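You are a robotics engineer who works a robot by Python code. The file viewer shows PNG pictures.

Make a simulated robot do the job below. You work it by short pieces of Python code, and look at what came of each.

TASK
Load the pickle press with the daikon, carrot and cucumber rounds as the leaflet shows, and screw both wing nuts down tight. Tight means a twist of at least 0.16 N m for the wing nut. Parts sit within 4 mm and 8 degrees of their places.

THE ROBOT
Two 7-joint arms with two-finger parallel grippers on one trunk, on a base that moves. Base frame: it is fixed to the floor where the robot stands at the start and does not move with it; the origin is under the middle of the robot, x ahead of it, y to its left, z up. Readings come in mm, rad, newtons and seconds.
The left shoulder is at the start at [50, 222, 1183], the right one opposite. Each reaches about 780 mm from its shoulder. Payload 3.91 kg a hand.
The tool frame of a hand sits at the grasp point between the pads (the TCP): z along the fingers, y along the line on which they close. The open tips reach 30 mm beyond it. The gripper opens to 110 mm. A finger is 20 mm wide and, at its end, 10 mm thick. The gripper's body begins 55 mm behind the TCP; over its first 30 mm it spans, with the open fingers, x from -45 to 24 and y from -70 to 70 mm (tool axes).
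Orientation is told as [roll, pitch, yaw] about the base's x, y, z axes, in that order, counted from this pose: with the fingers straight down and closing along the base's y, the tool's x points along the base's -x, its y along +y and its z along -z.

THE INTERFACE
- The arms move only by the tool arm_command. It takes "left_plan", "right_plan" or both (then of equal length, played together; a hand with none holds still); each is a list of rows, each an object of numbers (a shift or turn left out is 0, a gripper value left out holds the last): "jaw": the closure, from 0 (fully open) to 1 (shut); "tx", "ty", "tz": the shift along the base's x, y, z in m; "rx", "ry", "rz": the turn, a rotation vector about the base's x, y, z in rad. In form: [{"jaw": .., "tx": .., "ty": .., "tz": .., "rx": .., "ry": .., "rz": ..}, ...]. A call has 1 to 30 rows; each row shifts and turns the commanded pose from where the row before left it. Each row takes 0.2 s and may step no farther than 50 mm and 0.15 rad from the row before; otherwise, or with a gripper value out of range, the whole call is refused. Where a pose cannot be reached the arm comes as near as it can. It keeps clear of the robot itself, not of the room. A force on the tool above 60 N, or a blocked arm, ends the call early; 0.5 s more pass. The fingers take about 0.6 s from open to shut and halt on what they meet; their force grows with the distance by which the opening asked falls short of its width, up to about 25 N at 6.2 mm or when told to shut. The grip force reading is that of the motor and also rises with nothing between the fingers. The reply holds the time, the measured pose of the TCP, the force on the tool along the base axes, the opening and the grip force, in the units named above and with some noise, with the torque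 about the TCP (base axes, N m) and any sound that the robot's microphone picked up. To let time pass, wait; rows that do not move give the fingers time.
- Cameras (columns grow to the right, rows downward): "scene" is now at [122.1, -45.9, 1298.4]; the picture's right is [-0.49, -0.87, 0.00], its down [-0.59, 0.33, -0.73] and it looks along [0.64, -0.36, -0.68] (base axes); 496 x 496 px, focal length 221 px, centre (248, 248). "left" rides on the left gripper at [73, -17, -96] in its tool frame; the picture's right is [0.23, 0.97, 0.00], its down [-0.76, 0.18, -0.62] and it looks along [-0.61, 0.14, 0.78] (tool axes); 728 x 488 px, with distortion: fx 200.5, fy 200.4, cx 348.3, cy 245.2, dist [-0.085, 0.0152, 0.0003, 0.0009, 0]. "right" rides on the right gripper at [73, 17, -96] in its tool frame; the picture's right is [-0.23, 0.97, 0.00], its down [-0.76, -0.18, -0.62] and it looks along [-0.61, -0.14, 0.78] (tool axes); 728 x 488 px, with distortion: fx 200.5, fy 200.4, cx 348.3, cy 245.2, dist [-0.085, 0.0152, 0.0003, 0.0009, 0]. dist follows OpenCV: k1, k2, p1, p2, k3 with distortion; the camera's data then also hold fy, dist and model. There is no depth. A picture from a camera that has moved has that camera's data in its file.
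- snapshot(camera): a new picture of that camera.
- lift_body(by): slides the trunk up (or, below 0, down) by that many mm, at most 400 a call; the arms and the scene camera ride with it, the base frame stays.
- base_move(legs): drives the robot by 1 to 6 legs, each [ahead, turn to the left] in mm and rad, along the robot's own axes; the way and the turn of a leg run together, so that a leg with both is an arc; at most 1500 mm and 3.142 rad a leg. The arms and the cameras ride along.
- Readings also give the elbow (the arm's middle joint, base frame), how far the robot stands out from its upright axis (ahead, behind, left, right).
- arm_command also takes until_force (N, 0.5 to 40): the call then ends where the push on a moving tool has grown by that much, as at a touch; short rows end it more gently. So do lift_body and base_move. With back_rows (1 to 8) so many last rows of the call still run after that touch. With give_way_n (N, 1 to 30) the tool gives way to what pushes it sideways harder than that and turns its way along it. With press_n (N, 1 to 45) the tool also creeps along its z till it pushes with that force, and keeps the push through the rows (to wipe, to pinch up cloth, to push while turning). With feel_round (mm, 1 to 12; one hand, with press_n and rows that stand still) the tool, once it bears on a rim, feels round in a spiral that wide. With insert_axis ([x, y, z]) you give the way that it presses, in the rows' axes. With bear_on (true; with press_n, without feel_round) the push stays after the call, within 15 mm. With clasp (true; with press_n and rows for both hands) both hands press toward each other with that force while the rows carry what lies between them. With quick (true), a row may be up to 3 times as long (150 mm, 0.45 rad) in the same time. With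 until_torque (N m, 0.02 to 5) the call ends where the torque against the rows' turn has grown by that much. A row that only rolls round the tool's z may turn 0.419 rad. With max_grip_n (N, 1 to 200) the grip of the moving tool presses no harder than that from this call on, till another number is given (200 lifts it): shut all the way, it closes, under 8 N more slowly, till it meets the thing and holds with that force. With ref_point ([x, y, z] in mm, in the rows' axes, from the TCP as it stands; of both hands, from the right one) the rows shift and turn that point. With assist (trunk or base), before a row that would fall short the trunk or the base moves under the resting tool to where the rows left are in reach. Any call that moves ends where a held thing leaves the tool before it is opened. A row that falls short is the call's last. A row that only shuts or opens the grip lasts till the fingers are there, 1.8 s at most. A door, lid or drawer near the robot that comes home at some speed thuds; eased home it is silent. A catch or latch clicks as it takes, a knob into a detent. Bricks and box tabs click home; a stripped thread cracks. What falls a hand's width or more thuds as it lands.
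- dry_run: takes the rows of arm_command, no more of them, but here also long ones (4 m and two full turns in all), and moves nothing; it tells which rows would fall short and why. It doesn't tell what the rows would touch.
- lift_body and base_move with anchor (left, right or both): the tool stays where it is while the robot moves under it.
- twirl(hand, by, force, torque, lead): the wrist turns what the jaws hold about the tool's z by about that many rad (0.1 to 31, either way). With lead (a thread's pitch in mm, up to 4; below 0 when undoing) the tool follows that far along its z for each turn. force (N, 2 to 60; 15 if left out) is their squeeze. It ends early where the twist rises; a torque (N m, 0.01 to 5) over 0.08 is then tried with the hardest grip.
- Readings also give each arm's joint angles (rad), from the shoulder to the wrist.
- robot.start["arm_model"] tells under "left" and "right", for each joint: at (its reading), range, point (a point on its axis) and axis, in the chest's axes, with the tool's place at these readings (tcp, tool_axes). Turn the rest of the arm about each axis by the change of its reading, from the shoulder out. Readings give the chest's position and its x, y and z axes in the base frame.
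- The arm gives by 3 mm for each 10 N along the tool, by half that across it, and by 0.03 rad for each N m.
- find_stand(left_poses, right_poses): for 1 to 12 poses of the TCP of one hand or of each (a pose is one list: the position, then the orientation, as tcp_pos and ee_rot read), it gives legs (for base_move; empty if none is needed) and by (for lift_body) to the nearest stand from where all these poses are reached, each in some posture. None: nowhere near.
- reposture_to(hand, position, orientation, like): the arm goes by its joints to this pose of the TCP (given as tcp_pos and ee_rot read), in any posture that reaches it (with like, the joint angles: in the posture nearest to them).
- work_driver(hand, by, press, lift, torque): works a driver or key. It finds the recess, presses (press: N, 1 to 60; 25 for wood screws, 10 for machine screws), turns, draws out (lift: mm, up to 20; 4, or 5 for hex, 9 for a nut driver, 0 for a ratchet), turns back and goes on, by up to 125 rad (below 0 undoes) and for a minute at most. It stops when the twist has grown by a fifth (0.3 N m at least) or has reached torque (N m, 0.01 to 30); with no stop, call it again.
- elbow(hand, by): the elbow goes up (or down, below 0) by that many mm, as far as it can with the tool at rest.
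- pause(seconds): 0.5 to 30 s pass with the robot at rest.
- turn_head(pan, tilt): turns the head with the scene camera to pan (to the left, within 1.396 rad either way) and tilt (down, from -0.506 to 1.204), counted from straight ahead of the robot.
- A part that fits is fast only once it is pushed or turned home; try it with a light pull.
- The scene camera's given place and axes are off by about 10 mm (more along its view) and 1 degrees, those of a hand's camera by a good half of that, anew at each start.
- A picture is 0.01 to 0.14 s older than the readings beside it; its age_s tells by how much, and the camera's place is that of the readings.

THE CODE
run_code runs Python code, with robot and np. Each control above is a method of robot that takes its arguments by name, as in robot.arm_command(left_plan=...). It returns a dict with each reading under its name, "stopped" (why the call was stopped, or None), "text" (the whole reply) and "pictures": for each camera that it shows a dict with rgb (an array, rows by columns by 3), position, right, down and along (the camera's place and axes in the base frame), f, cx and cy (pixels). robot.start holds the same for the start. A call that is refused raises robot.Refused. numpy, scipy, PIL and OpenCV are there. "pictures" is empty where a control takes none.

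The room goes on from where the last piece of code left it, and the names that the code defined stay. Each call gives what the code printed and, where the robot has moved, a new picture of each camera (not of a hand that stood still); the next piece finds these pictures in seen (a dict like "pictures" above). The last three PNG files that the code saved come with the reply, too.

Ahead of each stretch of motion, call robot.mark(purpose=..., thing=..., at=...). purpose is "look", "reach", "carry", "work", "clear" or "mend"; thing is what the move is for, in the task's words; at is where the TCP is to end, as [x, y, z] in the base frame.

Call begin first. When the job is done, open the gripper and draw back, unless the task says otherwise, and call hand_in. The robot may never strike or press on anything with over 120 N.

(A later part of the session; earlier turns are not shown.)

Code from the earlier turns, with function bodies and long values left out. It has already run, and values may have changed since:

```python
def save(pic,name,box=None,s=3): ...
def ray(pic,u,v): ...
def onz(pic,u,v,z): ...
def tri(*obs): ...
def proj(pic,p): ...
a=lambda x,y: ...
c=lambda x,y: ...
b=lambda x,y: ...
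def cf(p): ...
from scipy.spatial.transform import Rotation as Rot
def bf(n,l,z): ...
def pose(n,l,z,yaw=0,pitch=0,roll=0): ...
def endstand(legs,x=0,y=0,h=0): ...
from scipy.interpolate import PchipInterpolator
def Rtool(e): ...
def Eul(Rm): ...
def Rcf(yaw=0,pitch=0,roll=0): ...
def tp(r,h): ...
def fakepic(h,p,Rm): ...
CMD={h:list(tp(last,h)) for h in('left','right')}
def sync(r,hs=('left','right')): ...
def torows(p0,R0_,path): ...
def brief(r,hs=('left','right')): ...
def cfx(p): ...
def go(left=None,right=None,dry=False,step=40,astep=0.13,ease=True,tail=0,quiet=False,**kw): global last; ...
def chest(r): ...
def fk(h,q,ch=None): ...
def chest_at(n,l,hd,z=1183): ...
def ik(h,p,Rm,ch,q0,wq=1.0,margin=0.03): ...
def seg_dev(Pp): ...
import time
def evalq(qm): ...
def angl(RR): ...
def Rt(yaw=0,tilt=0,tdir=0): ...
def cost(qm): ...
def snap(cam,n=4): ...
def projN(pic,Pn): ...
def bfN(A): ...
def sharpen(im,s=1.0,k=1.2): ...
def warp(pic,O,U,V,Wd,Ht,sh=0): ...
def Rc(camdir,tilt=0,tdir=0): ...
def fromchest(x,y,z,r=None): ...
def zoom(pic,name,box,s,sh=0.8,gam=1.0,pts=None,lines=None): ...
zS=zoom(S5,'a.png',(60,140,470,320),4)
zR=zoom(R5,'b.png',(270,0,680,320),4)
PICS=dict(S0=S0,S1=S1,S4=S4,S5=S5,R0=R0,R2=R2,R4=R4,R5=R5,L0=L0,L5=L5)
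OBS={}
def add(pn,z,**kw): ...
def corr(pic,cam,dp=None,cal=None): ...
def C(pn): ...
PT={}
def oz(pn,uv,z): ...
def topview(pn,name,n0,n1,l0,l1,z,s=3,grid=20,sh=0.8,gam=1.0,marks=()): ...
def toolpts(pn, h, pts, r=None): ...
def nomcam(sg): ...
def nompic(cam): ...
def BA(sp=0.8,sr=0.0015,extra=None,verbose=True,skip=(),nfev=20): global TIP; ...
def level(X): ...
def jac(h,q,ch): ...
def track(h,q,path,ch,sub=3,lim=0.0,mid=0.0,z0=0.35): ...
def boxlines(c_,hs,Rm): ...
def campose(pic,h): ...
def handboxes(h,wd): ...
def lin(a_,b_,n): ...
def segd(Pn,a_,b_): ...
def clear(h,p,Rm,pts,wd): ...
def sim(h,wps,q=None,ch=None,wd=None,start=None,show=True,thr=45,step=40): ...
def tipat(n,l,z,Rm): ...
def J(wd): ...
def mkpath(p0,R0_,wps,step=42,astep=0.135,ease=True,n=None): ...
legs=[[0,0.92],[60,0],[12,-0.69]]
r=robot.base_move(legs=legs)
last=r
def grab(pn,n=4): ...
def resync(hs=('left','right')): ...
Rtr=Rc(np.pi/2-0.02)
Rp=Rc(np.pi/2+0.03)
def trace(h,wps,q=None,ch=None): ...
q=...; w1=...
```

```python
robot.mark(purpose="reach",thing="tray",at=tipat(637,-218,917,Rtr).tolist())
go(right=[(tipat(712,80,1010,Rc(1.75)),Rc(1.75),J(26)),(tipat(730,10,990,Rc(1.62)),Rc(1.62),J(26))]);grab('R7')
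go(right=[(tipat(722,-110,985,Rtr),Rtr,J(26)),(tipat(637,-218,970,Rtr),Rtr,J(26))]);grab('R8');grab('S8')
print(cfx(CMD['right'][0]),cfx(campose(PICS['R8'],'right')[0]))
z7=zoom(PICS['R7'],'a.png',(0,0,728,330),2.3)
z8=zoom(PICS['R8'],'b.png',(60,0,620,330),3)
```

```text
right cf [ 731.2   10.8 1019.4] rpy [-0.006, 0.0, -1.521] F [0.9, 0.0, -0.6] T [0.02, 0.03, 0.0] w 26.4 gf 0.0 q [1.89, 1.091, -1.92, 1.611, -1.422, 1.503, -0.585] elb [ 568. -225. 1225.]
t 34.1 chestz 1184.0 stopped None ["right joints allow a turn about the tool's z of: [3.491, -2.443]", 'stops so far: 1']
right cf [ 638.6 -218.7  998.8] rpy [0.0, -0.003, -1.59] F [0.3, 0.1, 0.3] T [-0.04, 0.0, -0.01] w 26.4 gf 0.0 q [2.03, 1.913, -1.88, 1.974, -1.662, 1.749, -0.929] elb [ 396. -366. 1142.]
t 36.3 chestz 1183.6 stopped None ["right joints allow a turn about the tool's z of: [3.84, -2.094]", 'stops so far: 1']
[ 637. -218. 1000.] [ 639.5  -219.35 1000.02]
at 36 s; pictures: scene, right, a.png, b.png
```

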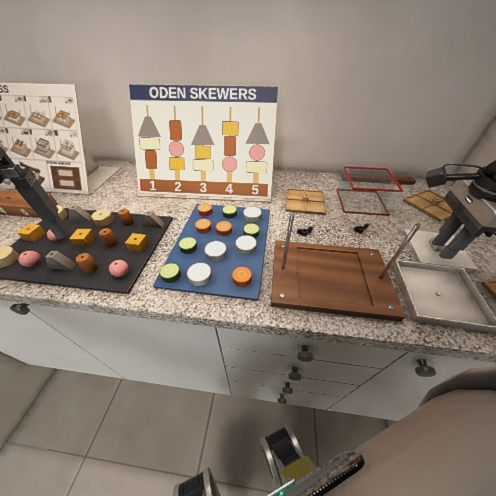

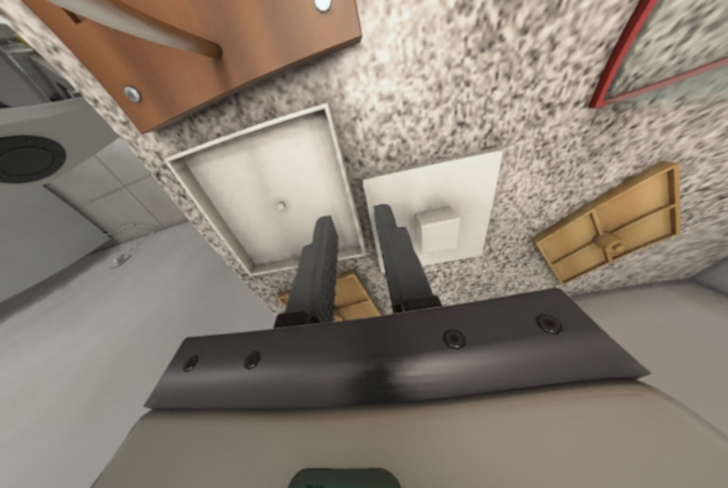

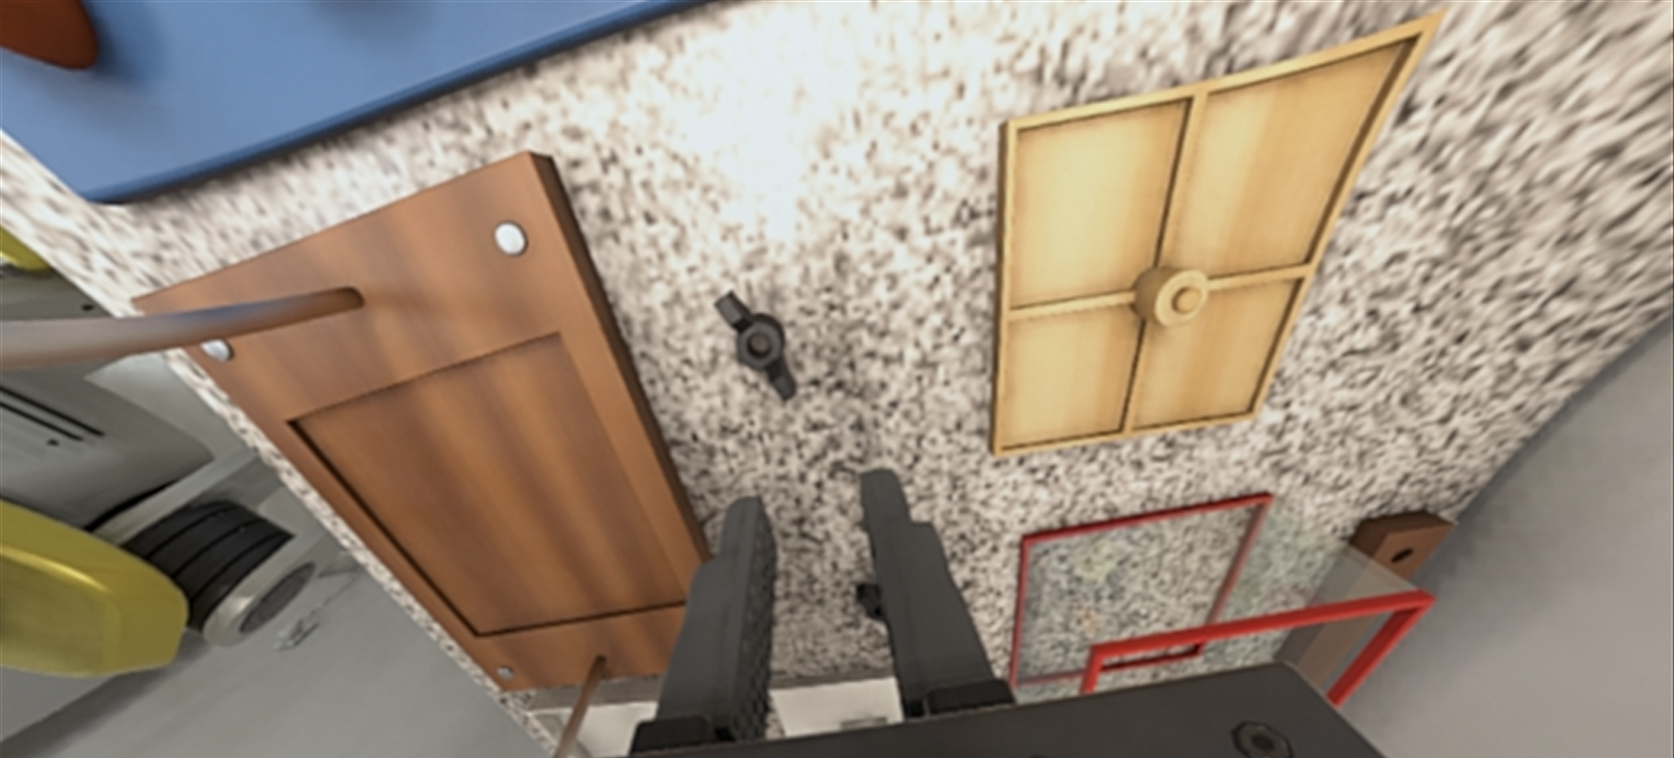

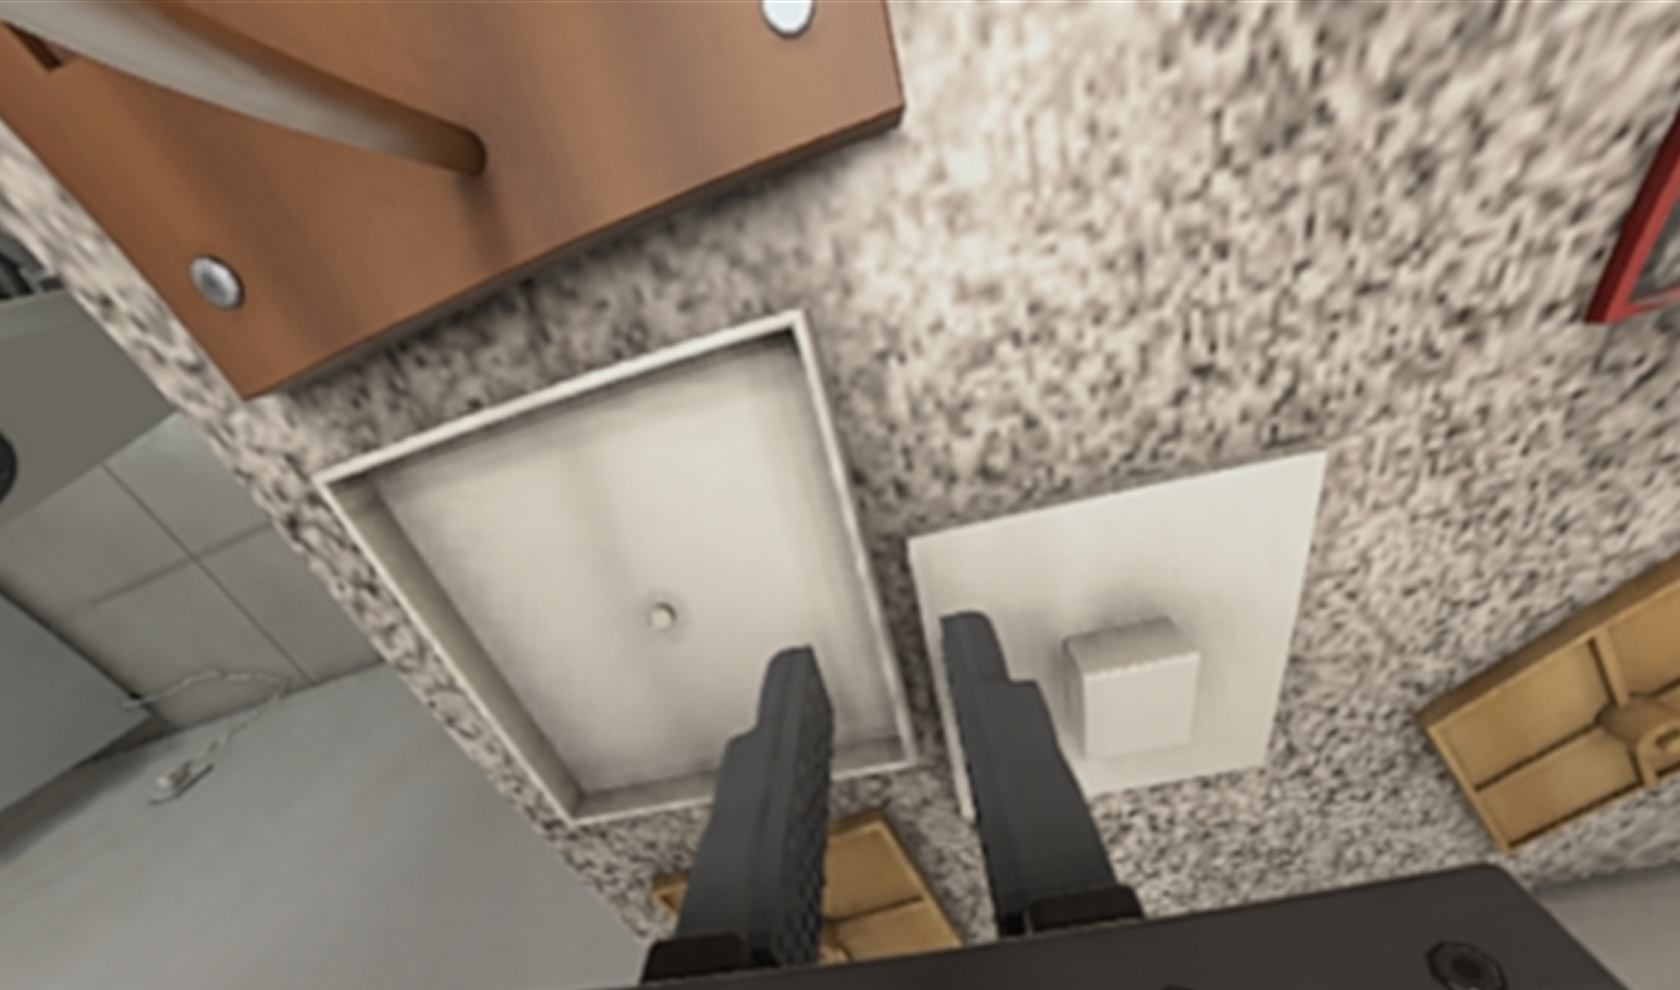

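```python
add('R7',z7,sBL=(510,238),sFR=(505,673),rBL=(559,332),rFL=(287,422),rFR=(477,636),bBL=(529,151),bFL=(131,300),bFR=(504,689),nutL=(760,343),mA_FL=(1003,122),mA_BL=(1447,8),mA_BR=(1255,419),mA_FR=(995,455),mA_pin=(1187,299),slFL0=(1024,540),slBL0=(1271,496),barL=(1403,554))
add('R8',z8,sFR=(215,282),bFR=(246,399),bBR=(904,104),tFL=(313,480),tBL=(803,310),tBR=(917,765),tFR=(571,829),pin=(660,617),lFL=(908,540),lBL=(1327,450),lBR=(1262,767),lFR=(962,812),rFR=(50,70),kFL=(1082,677),kBL=(1199,653),kBR=(1189,743),kFR=(1088,758),mC_BL=(877,809),mC_FL=(652,888),mB_F=(1420,721),mB_R=(1506,851))
add('R5',zR,kFL=(651,935),kFR=(638,992),kBR=(696,992))
add('S5',zS,kFL=(1045,283),kFR=(1093,282),kBL=(1028,254),kBR=(1077,252))
zz=zoom(PICS['R8'],'a.png',(520,140,700,300),7)
z6=zoom(PICS['R6'],'b.png',(275,0,565,320),4.5)
zl6=zoom(PICS['L6'],'c.png',(0,0,330,270),4.5)
```

```text
at 36 s; pictures: a.png, b.png, c.png
```

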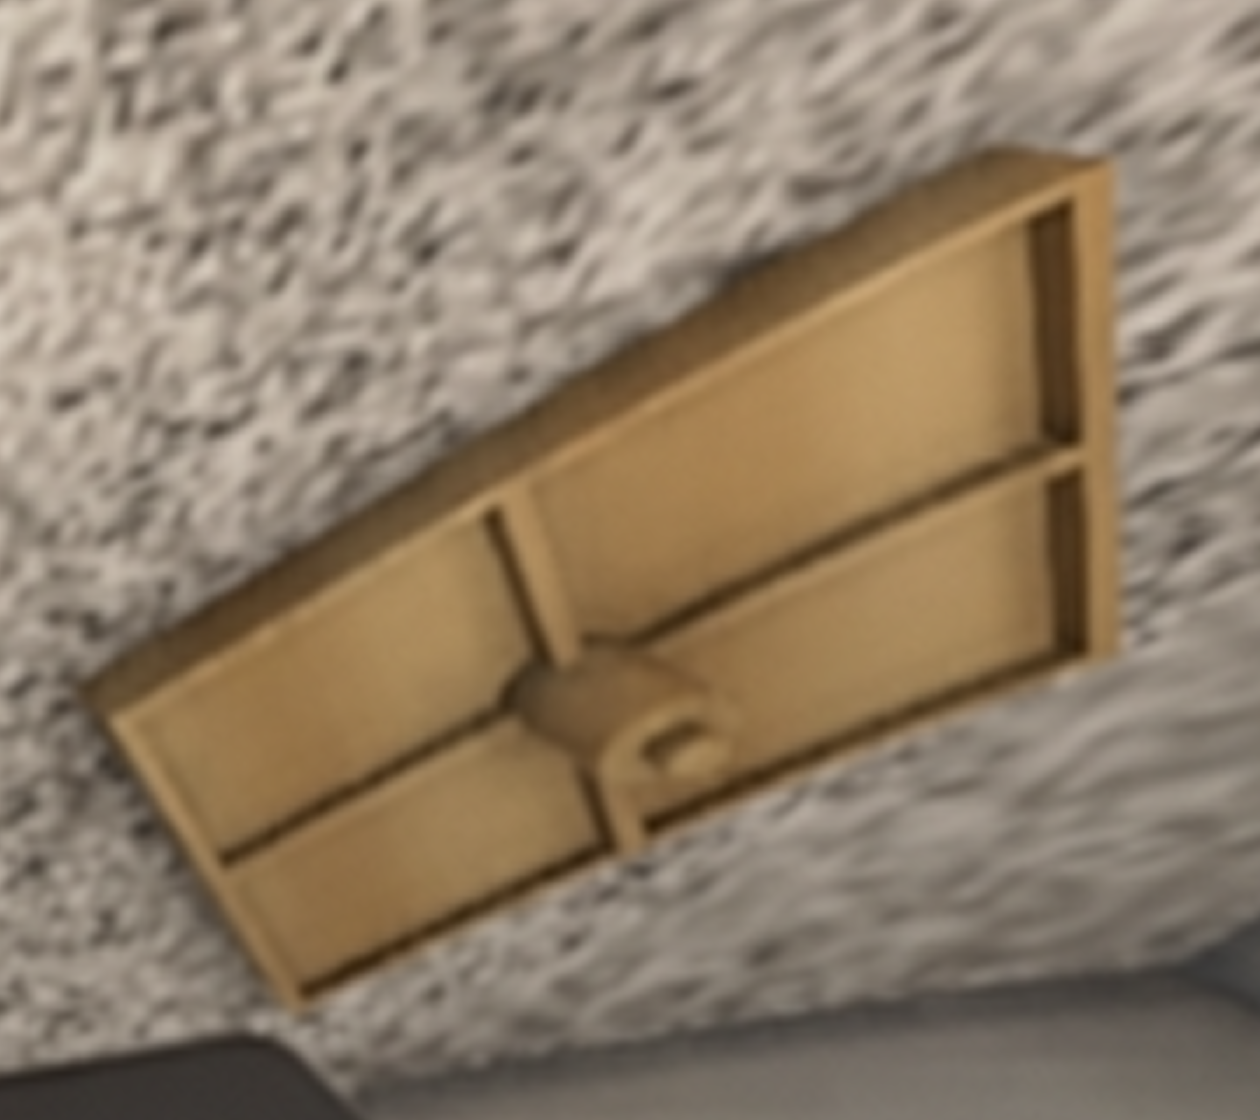

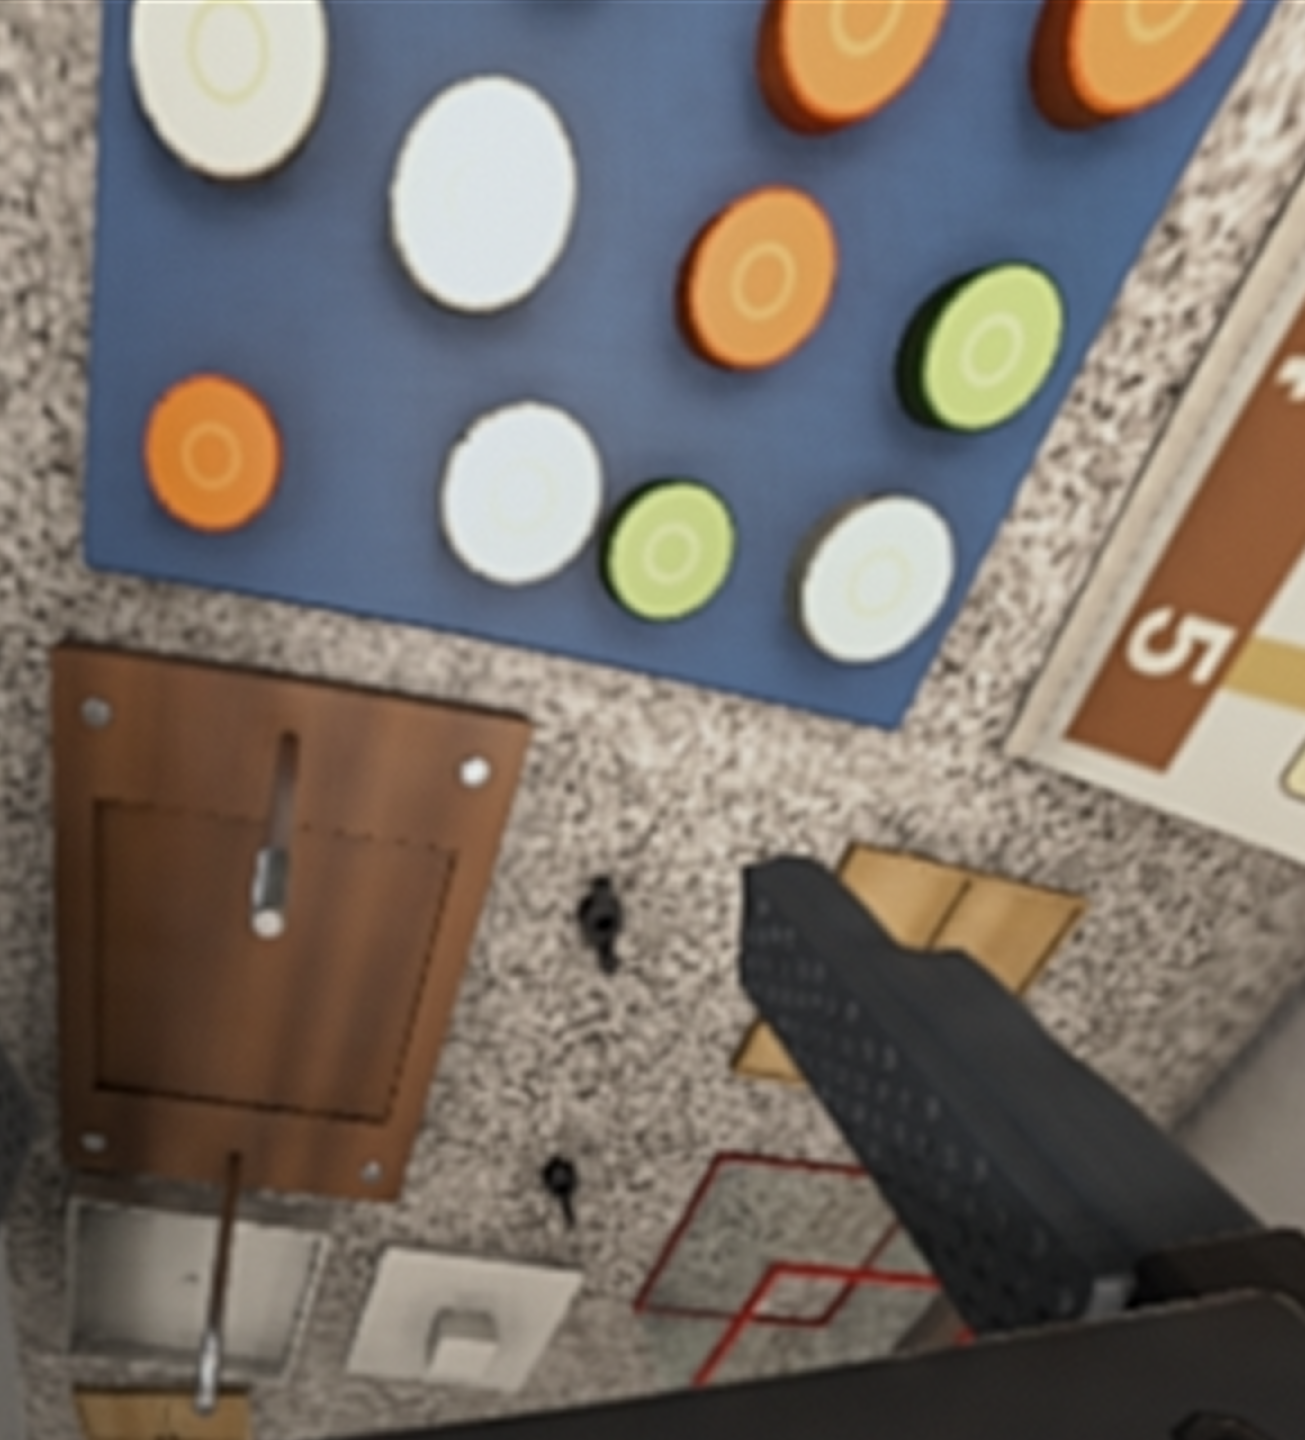

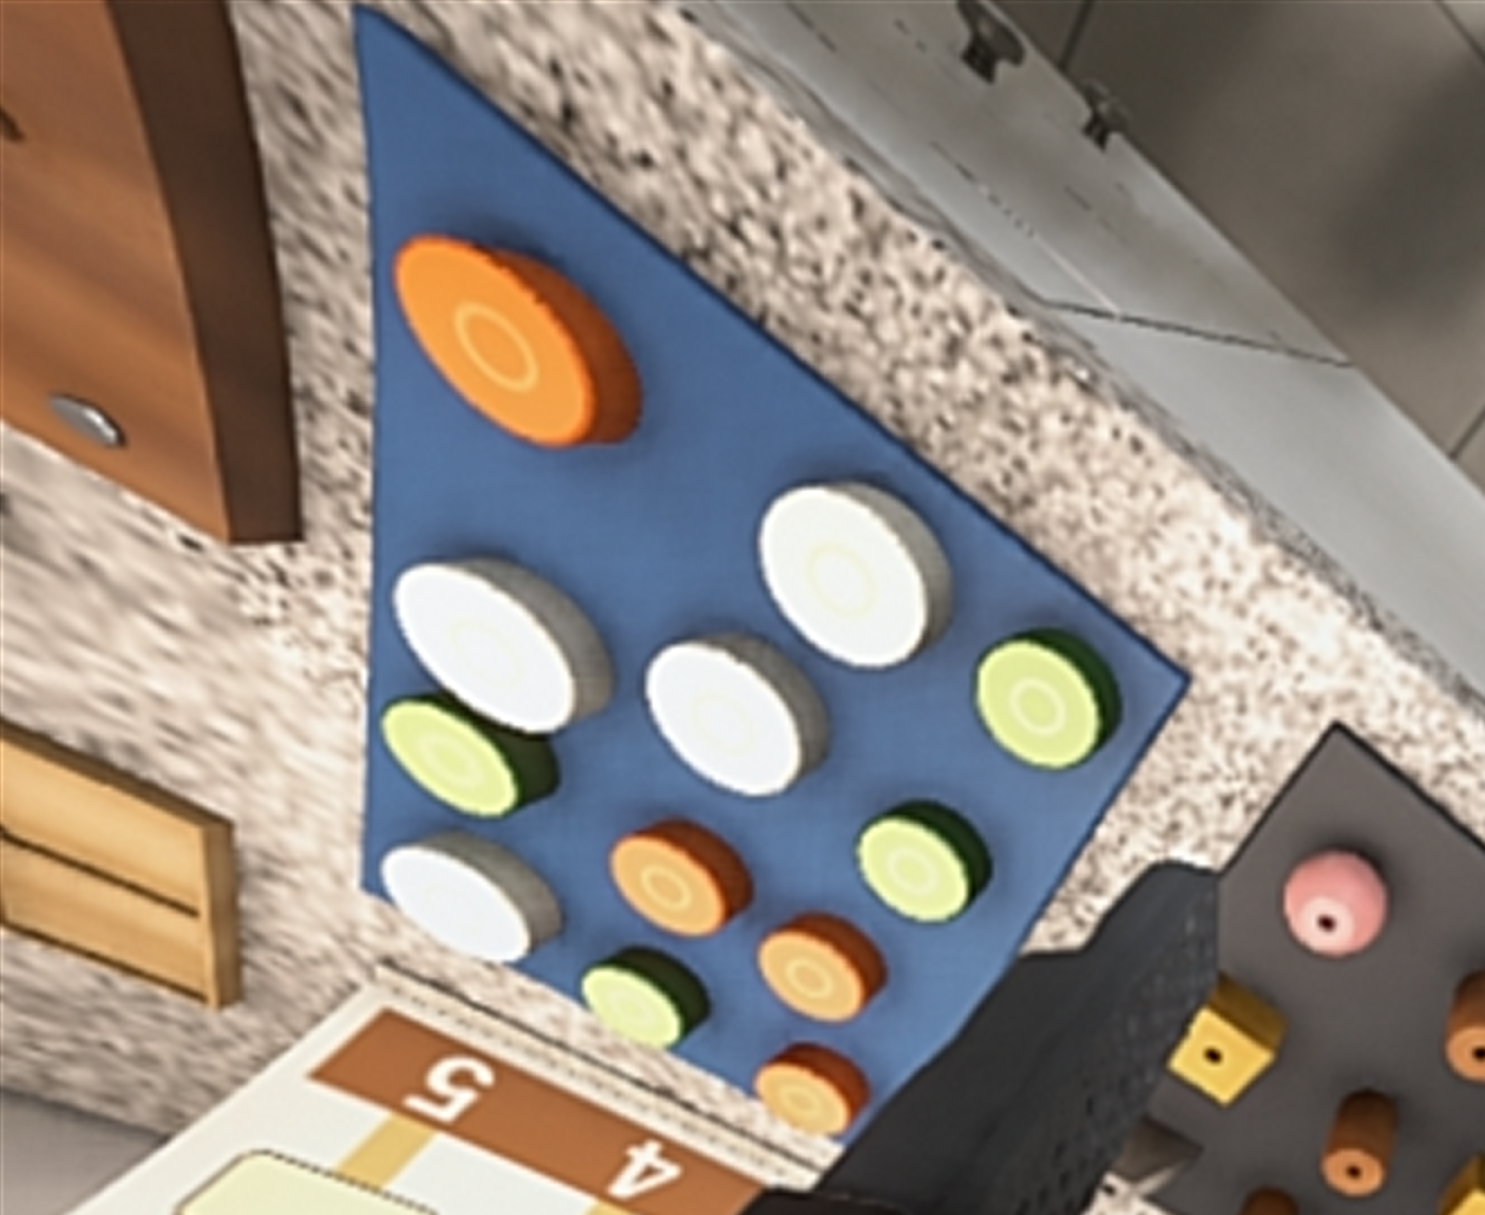

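```python
add('R8',zz,mB_F=(108,718),mB_L=(1112,160),mB_B=(1118,655),mB_R=(293,1010),mB_pin=(697,760))
add('R5',zR,mB_F=(773,1073),mB_R=(823,1164))
add('R6',z6,da1=(228,48),ca1=(211,455),da2=(520,497),cu3=(670,553),da4=(876,583),ca2=(763,283),cu4=(990,350),ca3=(866,11),sFL=(96,712),sBL=(474,771),sFR=(93,1142),sBR=(371,1171),rodL1=(267,922),rodR1=(204,1405),bBL=(531,724),mA_BL=(1086,908),lFL=(385,1247),lBL=(582,1272),lFR=(346,1372),lBR=(513,1394))
add('L6',zl6,ca1=(496,348),da1=(841,580),cu1=(1037,706),cu2=(912,870),da2=(486,653),da3=(723,721),cu3=(448,760),da4=(456,909),ca2=(664,887),ca3=(809,976),cu4=(632,1008),ca4=(801,1102),sBL=(84,421),bBL=(230,542),o1=(1326,922),o2=(1213,1056),o3=(1353,1171),o7=(1478,1053),mA_BL=(217,1008),mA_FL=(203,826),blFL=(1187,683))
def level(X):
    ex=[]
    for grp,sd in((('sFL','sFR','sBL','sBR'),.2),(('rFL','rFR','rBL','rBR','bFL','bFR','bBR','bBL'),.3),(('blFL','blFR','blBL'),.3),(('tFL','tFR','tBL','tBR'),.3),(('rodL1','rodR1'),.3),(('barL','barR'),.3),(('slFL1','slFR1','slBL1','slBR1'),.3),
      (('mC_BL','mC_BR','mC_FL','mC_FR','mA_BR','mA_FL','mA_FR','mA_BL','mB_F','mB_L','mB_B','mB_R'),.6),(('ca1','ca2','ca3','ca4'),.3),(('cu1','cu2','cu3','cu4'),.3),(('da1','da2','da3','da4'),.3),(('lFL','lFR','lBL','lBR'),.3),(('kFL','kFR','kBL','kBR'),.3)):
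        z=np.array([X[k][2] for k in grp if k in X]);ex+=list((z-z.mean())/sd)
    for s_ in 'LR': ex+=list((X['rod%s0'%s_]-X['rod%s1'%s_])[:2]/0.5)
    return ex
t0=time.time();nm=BA(extra=level,nfev=12);print(time.time()-t0)
for k in nm:
    if k[0]!='o': print(k,PT[k].round(1),end='; ')
def sq(names,order=None):
    X=np.array([PT[k] if isinstance(k,str) else k for k in names]);c_=X.mean(0);d=X[:,:2]-c_[:2]
    an=np.angle(np.mean(np.exp(4j*(np.arctan2(d[:,1],d[:,0])-np.pi/4))))/4
    return c_.round(2),round(float(an),4),round(float(np.linalg.norm(d,axis=1).mean()*2**.5),1)
print()
for g in(['rFL','rFR','rBL','rBR'],['tFL','tFR','tBL','tBR'],['mA_FL','mA_FR','mA_BL','mA_BR'],['mB_F','mB_L','mB_B','mB_R'],['mC_FL','mC_FR','mC_BL','mC_BR'],['lFL','lFR','lBL','lBR'],['kFL','kFR','kBL','kBR'],['slFL1','slFR1','slBL1','slBR1']): print(g[0],sq(g))
print('screws',np.mean([PT[k] for k in('sFL','sFR','sBL','sBR')],0),'rods',(PT['rodL1']+PT['rodR1'])/2,PT['rodL1']-PT['rodR1'])
```

```text
S [-9.21  3.58 -5.45] [ 0.47 -0.34 -0.4 ] sd [1.1  1.42 1.31] [0.1  0.11 0.09]
R [-4.2  -5.01 10.22] [-0.08 -0.04  0.22] sd [0.28 0.89 1.31] [0.07 0.08 0.07]
L [-1.79 -3.83  1.71] [-0.29  0.18 -0.07] sd [0.31 0.91 1.33] [0.12 0.1  0.08]
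tip [ 9.61 56.37 30.18] [0.14 0.35 1.37] cost 3532.034483268372
L0 rms 0.1 dp [ 0.31  0.48 -0.16] [ 0.02 -0.01  0.02] []
L5 rms 0.58 dp [-0.06 -0.2  -0.62] [-0.04  0.01  0.03] [('bFL', 1.2), ('ca2', 1.3), ('mA_FL', 1.1), ('mA_FR', 1.1)]
L6 rms 0.48 dp [ 0.28  0.93 -0.4 ] [ 0.02 -0.03 -0.03] [('mA_BL', 1.3)]
R0 rms 0.58 dp [0.31 0.26 0.58] [ 0.01 -0.07 -0.01] [('slBR1', 1.5)]
R2 rms 0.37 dp [-1.46 -0.43  1.19] [-0.09  0.11 -0.02] [('cu1', 1.2)]
R4 rms 0.13 dp [ 0.78 -0.42  0.78] [-0.1  -0.05  0.07] []
R5 rms 4.32 dp [-0.06 -0.2   0.77] [ 0.04  0.01 -0.03] [('bFR', 1.0), ('kBR', 16.1), ('kFL', 17.3), ('kFR', 14.1), ('lFL', 2.7), ('mA_BR', 1.2), ('mA_pin', 2.0), ('mB_F', 1.4), ('tBL', 1.3)]
R6 rms 2.15 dp [ 0.54 -0.92  0.36] [ 0.02 -0.03  0.02] [('lBL', 1.8), ('lBR', 9.1), ('lFR', 1.1), ('mA_BL', 1.2), ('sFR', 1.0)]
R7 rms 0.52 dp [ 0.98  0.02 -0.57] [ 0.08 -0.11 -0.1 ] [('slFL0', 1.1)]
R8 rms 18.76 dp [ 1.1   2.03 -2.16] [-0.13  0.06  0.16] [('bBR', 1.3), ('bFR', 1.9), ('kBL', 18.5), ('kBR', 26.4), ('kFL', 30.1), ('kFR', 19.6), ('lBL', 11.7), ('lBR', 23.5), ('lFL', 62.4), ('lFR', 33.5), ('mB_B', 1.3), ('mB_F', 1.9), ('mB_L', 5.0), ('mB_R', 2.3), ('mC_BL', 1.5), ('mC_FL', 1.3), ('pin', 1.7), ('sFR', 2.2), ('tBR', 1.9), ('tFL', 1.2)]
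S0 rms 0.33 dp [-0.16 -0.33 -0.28] [-0.03  0.07  0.01] []
S1 rms 0.56 dp [-0.24  0.12  0.09] [ 0.02  0.   -0.01] []
S4 rms 0.16 dp [ 0.06  0.74 -0.25] [ 0.06 -0.01  0.02] []
S5 rms 2.19 dp [-0.6  -0.02  0.45] [-0.01 -0.01 -0.02] [('bBR', 1.3), ('kBL', 10.6), ('kBR', 4.3), ('kFL', 7.2), ('kFR', 6.4), ('lBR', 5.0), ('lFL', 2.0), ('mB_B', 1.2), ('mB_L', 4.2), ('mC_BL', 1.8), ('rFR', 1.0), ('tBL', 1.2)]
tipres [ 0.06 -0.33  0.3   0.6  -0.06  0.38 -0.7  -0.6 ] [-0.16  0.11 -0.17 -0.26  0.09 -0.15  0.09  0.55]
8.596862077713013
bBL [662.  115.8 926. ]; bBR [ 668.4 -121.   926.3]; bFL [492.3 111.2 926. ]; bFR [ 499.5 -127.   925.9]; barL [1034.1 -109.7  926.7]; barR [1039.9 -309.6  926.8]; blBL [797.7 358.2 915.5]; blFL [499.8 355.4 915.5]; blFR [503.  136.9 915.5]; ca1 [540.9 176.4 936.7]; ca2 [684.9 248.2 936.6]; ca3 [685.8 302.2 936.6]; ca4 [755.4 318.8 936.6]; cu1 [527.8 326.5 936.2]; cu2 [611.1 316.9 936.4]; cu3 [685.7 177.5 936.4]; cu4 [755.9 249.3 936.7]; da1 [533.7 264.6 936.6]; da2 [634.5 183.1 936.6]; da3 [603.  248.8 936.7]; da4 [754.6 185.3 936.7]; kBL [ 696.  -200.4  993.3]; kBR [ 699.6 -221.5  982.6]; kFL [ 679.6 -200.6  980.6]; kFR [ 680.1 -225.   983.3]; lBL [ 827.5 -241.8  846.2]; lBR [ 755.6 -281.2  932.8]; lFL [ 670.9 -167.8  916.2]; lFR [ 671.5 -281.4  918.8]; mA_BL [920.4  96.3 921. ]; mA_BR [925.8 -20.6 917.4]; mA_FL [805.9  95.7 917.8]; mA_FR [808.5 -19.6 917.9]; mA_pin [862.3  40.3 939.5]; mB_B [ 973.9 -343.6  924.7]; mB_F [ 822.1 -322.2  919.4]; mB_L [ 767.6 -193.3 1010.8]; mB_R [ 891.8 -419.1  917.3]; mC_BL [ 615.7 -317.8  914. ]; mC_BR [ 636.2 -434.2  918.2]; mC_FL [ 503.3 -340.7  916.2]; mC_FR [ 527.3 -459.9  916.6]; nutL [717.3  44.6 918.7]; pin [ 569.9 -216.2  914.9]; rBL [647.3  65.2 926.4]; rBR [651.8 -72.4 926.2]; rFL [509.6  60.8 926.1]; rFR [514.8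 -75.7 926. ]; rodL0 [577.2  93.3 928.1]; rodL1 [ 577.2   93.5 1068.1]; rodR0 [ 582.6 -105.4  928.5]; rodR1 [ 582.6 -105.2 1068. ]; sBL [645.3  96.1 928. ]; sBR [ 650.9 -104.2  928.2]; sFL [509.3  92.1 928.2]; sFR [ 515.1 -107.   928.1]; slBL0 [954.9 -67.4 913.4]; slBL1 [954.3 -67.3 989.3]; slBR1 [ 961.5 -191.3  989.1]; slFL0 [829.2 -72.5 911.6]; slFL1 [828.4 -72.3 988.9]; slFR0 [ 830.4 -195.2  914.9]; slFR1 [ 836.6 -197.5  989.1]; tBL [ 639.6 -149.   928.3]; tBR [ 636.8 -286.4  927.8]; tFL [ 504.2 -148.1  928. ]; tFR [ 501.5 -283.1  928. ]; 
rFL (array([580.87,  -5.54, 926.17]), 0.0316, 137.3)
tFL (array([ 570.51, -216.64,  928.03]), -0.0178, 135.8)
mA_FL (array([865.17,  37.96, 918.55]), 0.0161, 116.0)
mB_F (array([ 863.85, -319.55,  943.06]), -0.6282, 147.3)
mC_FL (array([ 570.64, -388.15,  916.25]), 0.2006, 116.6)
lFL (array([ 731.37, -243.07,  903.49]), -0.2579, 109.2)
kFL (array([ 688.82, -211.88,  984.97]), 0.1007, 20.6)
slFL1 (array([ 895.19, -132.1 ,  989.1 ]), 0.0527, 125.2)
screws [580.15  -5.73 928.13] rods [ 579.92   -5.85 1068.08] [ -5.38 198.69   0.1 ]
at 36 s; pictures: none, as the robot has not moved
```

```python
for k in('lFL','lFR','lBL','lBR'): print(k,[(p,oz(p,OBS[(p,kk)],918)) for p,kk in OBS if kk==k])
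for k in('kFL','kFR','kBL','kBR'): print(k,[(p,oz(p,OBS[(p,kk)],943)) for p,kk in OBS if kk==k])
for k in('mB_L','mB_B'): print(k,[(p,oz(p,OBS[(p,kk)],917)) for p,kk in OBS if kk==k])
zoom(PICS['S6'],'a.png',(340,160,496,330),6);zoom(PICS['S8'],'b.png',(340,160,496,330),6)
```

```text
lFL [('S5', array([ 675.8, -166.3,  918. ])), ('R5', array([ 673.9, -163.3,  918. ])), ('R8', array([ 650.2, -208.9,  918. ])), ('R6', array([ 672.9, -166.6,  918. ]))]
lFR [('S5', array([ 674.5, -280.8,  918. ])), ('R5', array([ 673.5, -281. ,  918. ])), ('R8', array([ 648.5, -321.3,  918. ])), ('R6', array([ 674.9, -284.9,  918. ]))]
lBL [('R8', array([ 764.6, -210. ,  918. ])), ('R6', array([ 788.1, -167. ,  918. ]))]
lBR [('S5', array([ 788.7, -284.8,  918. ])), ('R8', array([ 764.1, -327.1,  918. ])), ('R6', array([ 787.5, -289.7,  918. ]))]
kFL [('R8', array([ 689.9, -249.4,  943. ])), ('R5', array([ 714.4, -201.7,  943. ])), ('S5', array([ 716.7, -205.7,  943. ]))]
kFR [('R8', array([ 691. , -280.7,  943. ])), ('R5', array([ 715.5, -237.4,  943. ])), ('S5', array([ 715.4, -238.1,  943. ]))]
kBL [('R8', array([ 722.2, -249.2,  943. ])), ('S5', array([ 750.9, -204.3,  943. ]))]
kBR [('R8', array([ 722.2, -282.5,  943. ])), ('R5', array([ 746.1, -238.8,  943. ])), ('S5', array([ 750.8, -239.1,  943. ]))]
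mB_L [('S5', array([ 912. , -259.1,  917. ])), ('R8', array([ 921.1, -257.2,  917. ]))]
mB_B [('S5', array([ 988.7, -355.6,  917. ])), ('R8', array([ 989.7, -352.3,  917. ]))]
at 36 s; pictures: a.png, b.png
```

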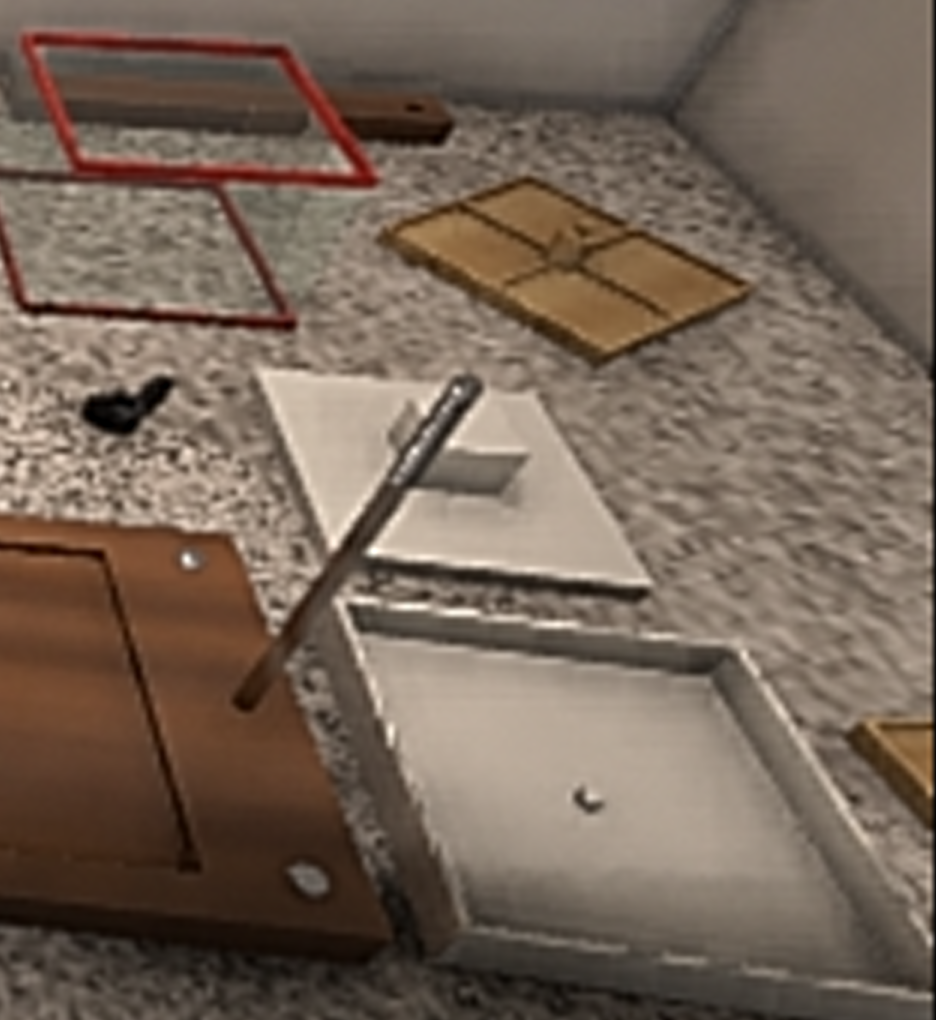

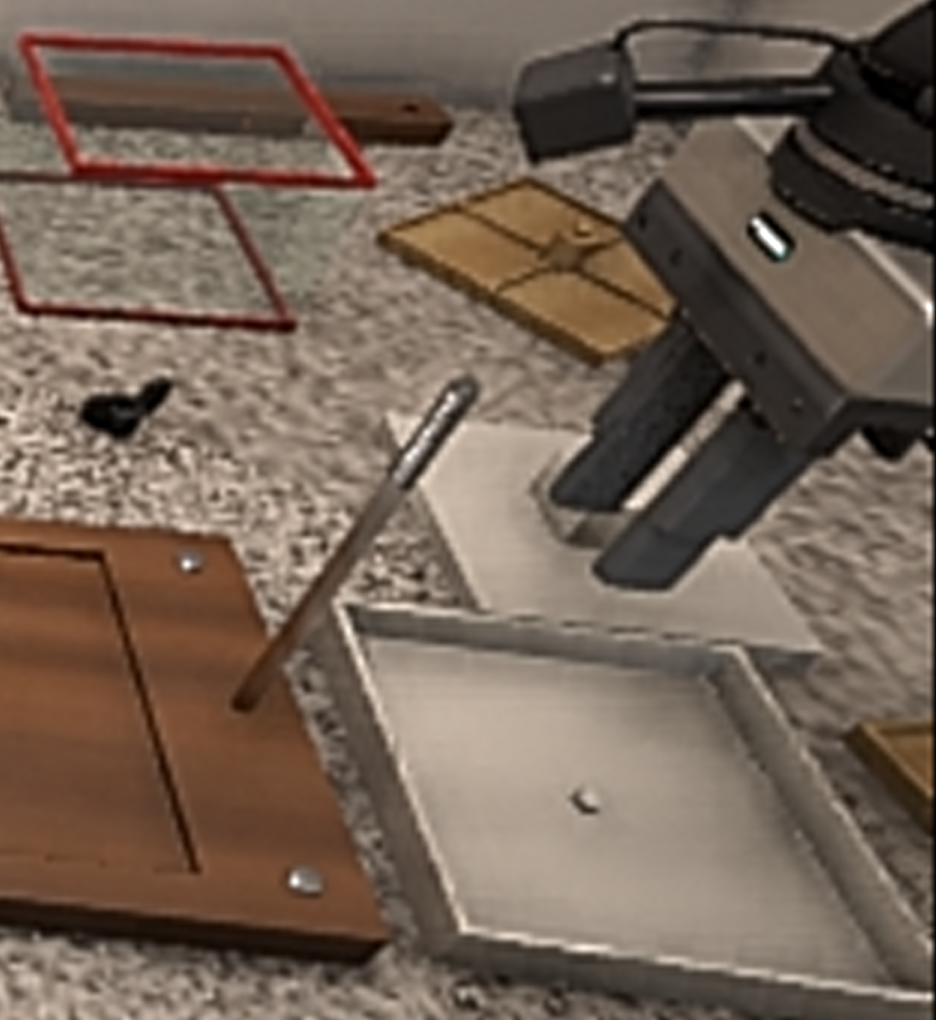

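```python
old=np.array([[674,-165,918],[788,-167,918],[788,-285,918],[674,-282,918],[674,-165,918.]]);new=old+[-24,-43,0]
dens=lambda A:np.vstack([lin(A[i],A[i+1],12) for i in range(len(A)-1)])
zoom(PICS['R7'],'a.png',(220,230,480,335),6,lines=[projN(C('R7'),bfN(dens(old))),projN(C('R7'),bfN(dens(new)))])
print(last['text'])
```

```text
time_s: 36.3
left_tcp_pos: [562.5, 236.4, 1131.9]
left_ee_rot: [0.001, 0.005, 0.121]
left_force: [0.3, 0.4, -0.1]
left_ft_torque: [0.0, -0.01, 0.02]
left_grip_width: 109.9
left_finger_force: 0.1
left_joint angles: [1.857, 0.77, -1.477, 1.799, 1.845, -1.806, 1.075]
left_elbow: [384.9, 452.7, 1245.4]
right_tcp_pos: [490.8, -463.4, 998.8]
right_ee_rot: [0.0, -0.003, -2.017]
right_force: [0.3, 0.1, 0.3]
right_ft_torque: [-0.04, 0.0, -0.01]
right_grip_width: 26.4
right_finger_force: 0.0
right_joint angles: [2.03, 1.913, -1.88, 1.974, -1.662, 1.749, -0.929]
right_elbow: [208.6, -497.2, 1142.0]
right joints allow a turn about the tool's z of: [3.84, -2.094]
trunk travel left (down, up): [-424.0, 58.0]
robot x, y, heading: [165.1, 5.4, 0.12]
stands out: [464.0, 293.0, 478.0, 567.0]
chest position: [170.0, 8.7, 1183.6]
chest axes: [[0.9929, 0.119, -0.0001], [-0.119, 0.9929, 0.0], [0.0001, 0.0, 1.0]]
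head pan, tilt: [-0.4, 0.801]
stops so far: 1
at 36 s; pictures: a.png
```

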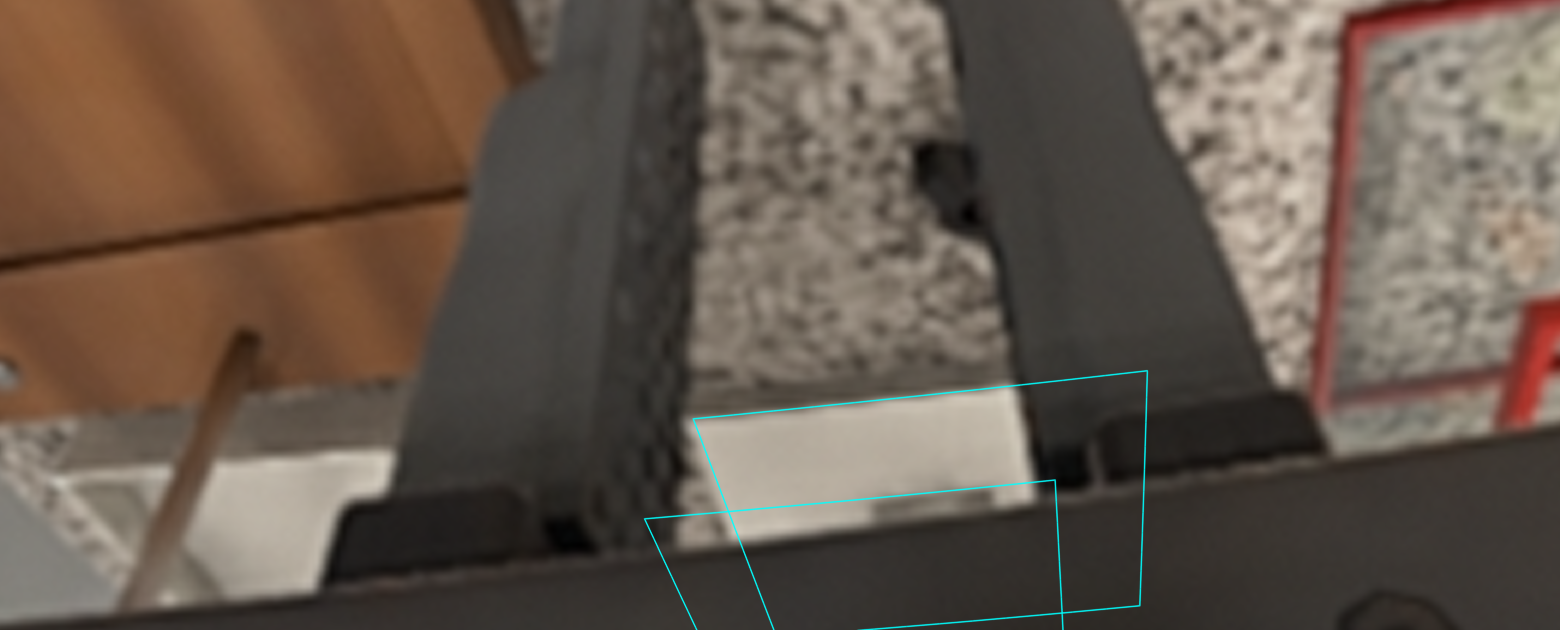

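```python
for k in('lFL','lFR','lBL','lBR','kFL','kFR','kBL','kBR'):
    OBS[('R8','n'+k)]=OBS.pop(('R8',k));PT.pop(k,None)
for k in('mB_L','mB_B'): PT.pop(k)
del OBS[('S5','mB_L')]
nm=BA(extra=level,nfev=15)
PT['mB_L']=oz('R8',OBS[('R8','mB_L')],PT['mB_F'][2])
for g in(['rFL','rFR','rBL','rBR'],['tFL','tFR','tBL','tBR'],['mA_FL','mA_FR','mA_BL','mA_BR'],['mB_F','mB_L','mB_B','mB_R'],['mC_FL','mC_FR','mC_BL','mC_BR'],['slFL1','slFR1','slBL1','slBR1']): print(g[0],sq(g))
print('screws',np.mean([PT[k] for k in('sFL','sFR','sBL','sBR')],0),'rods',(PT['rodL1']+PT['rodR1'])/2,PT['rodL1']-PT['rodR1'],PT['pin'],PT['mA_pin'])
def zat(pn,uv,n,l):
    o,d=ray(C(pn),*uv);o=cfx(o);d=cfx(d);t=((np.array([n,l])-o[:2])@d[:2])/(d[:2]@d[:2]);return (o+t*d).round(1)
print('inner top FL',oz('R8',z8(326,484),928),'BL',oz('R8',z8(793,324),928))
i0=oz('R8',z8(326,484),928);print('floor',zat('R8',z8(376,483),*i0[:2]))
print('counter under base',zat('L6',zl6(302,540),*PT['bBL'][:2]),zat('R7',z7(551,156),*PT['bBL'][:2]),'recess floor',zat('R7',z7(300,424),*PT['rFL'][:2]),zat('R8',z8(68,62),*PT['rFR'][:2]))
tc=sq(['tFL','tFR','tBL','tBR'])
def sqpts(c_,an,s,z=None):
    Rz=np.array([[np.cos(an),-np.sin(an)],[np.sin(an),np.cos(an)]]);A=np.array([[1,1],[1,-1],[-1,-1],[-1,1],[1,1]])*s/2@Rz.T+c_[:2]
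    return np.c_[A,np.full(5,c_[2] if z is None else z)]
topview('R8','a.png',490,680,-310,-120,tc[0][2],5,20,marks=[sqpts(*tc),sqpts(tc[0],tc[1],tc[2]-6)])
```

```text
S [-9.62  3.65 -5.19] [ 0.46 -0.3  -0.41] sd [1.07 1.42 1.3 ] [0.1  0.1  0.08]
R [-4.06 -4.37 10.44] [ 0.01 -0.08  0.23] sd [0.27 0.9  1.31] [0.07 0.08 0.07]
L [-1.91 -3.26  1.85] [-0.23  0.22 -0.06] sd [0.31 0.92 1.34] [0.11 0.09 0.08]
tip [ 9.54 56.06 29.36] [0.14 0.34 1.4 ] cost 212.41742510648504
L0 rms 0.08 dp [ 0.1   0.36 -0.21] [0.02 0.   0.01] []
L5 rms 0.58 dp [-0.31 -0.21 -0.84] [-0.06  0.    0.02] [('bFL', 1.1), ('ca2', 1.3), ('mA_FR', 1.2), ('slFL0', 1.2)]
L6 rms 0.4 dp [ 0.16  0.38 -0.36] [0.04 0.02 0.  ] []
R0 rms 0.55 dp [0.3  0.36 0.72] [ 0.02 -0.09 -0.02] [('slBR1', 1.4)]
R2 rms 0.37 dp [-1.45 -0.6   0.64] [-0.06  0.11 -0.02] [('cu1', 1.2)]
R4 rms 0.15 dp [ 0.52 -0.43  0.78] [-0.12 -0.04  0.07] []
R5 rms 0.5 dp [0.44 0.04 0.54] [-0.01  0.09 -0.  ] [('mA_BR', 1.2), ('mA_pin', 1.4)]
R6 rms 0.44 dp [ 0.47 -0.74 -0.09] [ 0.   -0.04  0.1 ] [('mA_BL', 1.2)]
R7 rms 0.41 dp [ 1.3   0.07 -0.79] [ 0.08 -0.06 -0.13] []
R8 rms 0.41 dp [-0.04  0.5  -0.52] [-0.04 -0.07  0.01] []
S0 rms 0.32 dp [-0.12 -0.35 -0.22] [-0.03  0.07  0.01] []
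S1 rms 0.53 dp [-0.19  0.1   0.13] [ 0.02 -0.   -0.01] []
S4 rms 0.15 dp [ 0.07  0.55 -0.26] [ 0.04 -0.    0.03] []
S5 rms 0.5 dp [-0.36  0.03  0.32] [-0.   -0.01 -0.03] [('mC_BL', 1.3), ('mC_FR', 1.0)]
tipres [-0.03 -0.29  0.21  0.65 -0.06  0.31 -0.66 -0.65] [-0.12  0.1  -0.15 -0.28  0.09 -0.15  0.1   0.53]
rFL (array([580.65,  -5.72, 926.08]), 0.0303, 137.8)
tFL (array([ 570.07, -217.15,  928.51]), -0.0179, 135.2)
mA_FL (array([865.94,  37.85, 917.32]), 0.0085, 116.2)
mB_F (array([ 913.5 , -344.6 ,  914.93]), 0.5875, 123.1)
mC_FL (array([ 570.46, -387.88,  916.55]), 0.2024, 116.8)
slFL1 (array([ 894.86, -131.93,  988.99]), 0.0531, 125.0)
screws [580.08  -5.71 928.23] rods [ 580.16   -5.86 1067.86] [ -5.44 198.67   0.14] [ 569.52 -216.44  915.68] [862.38  39.43 939.67]
inner top FL [ 505.9 -150.7  928. ] BL [ 636.  -152.5  928. ]
floor [ 506.1 -155.4  912.2]
counter under base [661.5 115.5 908.5] [661.8 115.9 910. ] recess floor [509.9  57.9 922.3] [514.6 -74.5 922.4]
at 36 s; pictures: a.png
```

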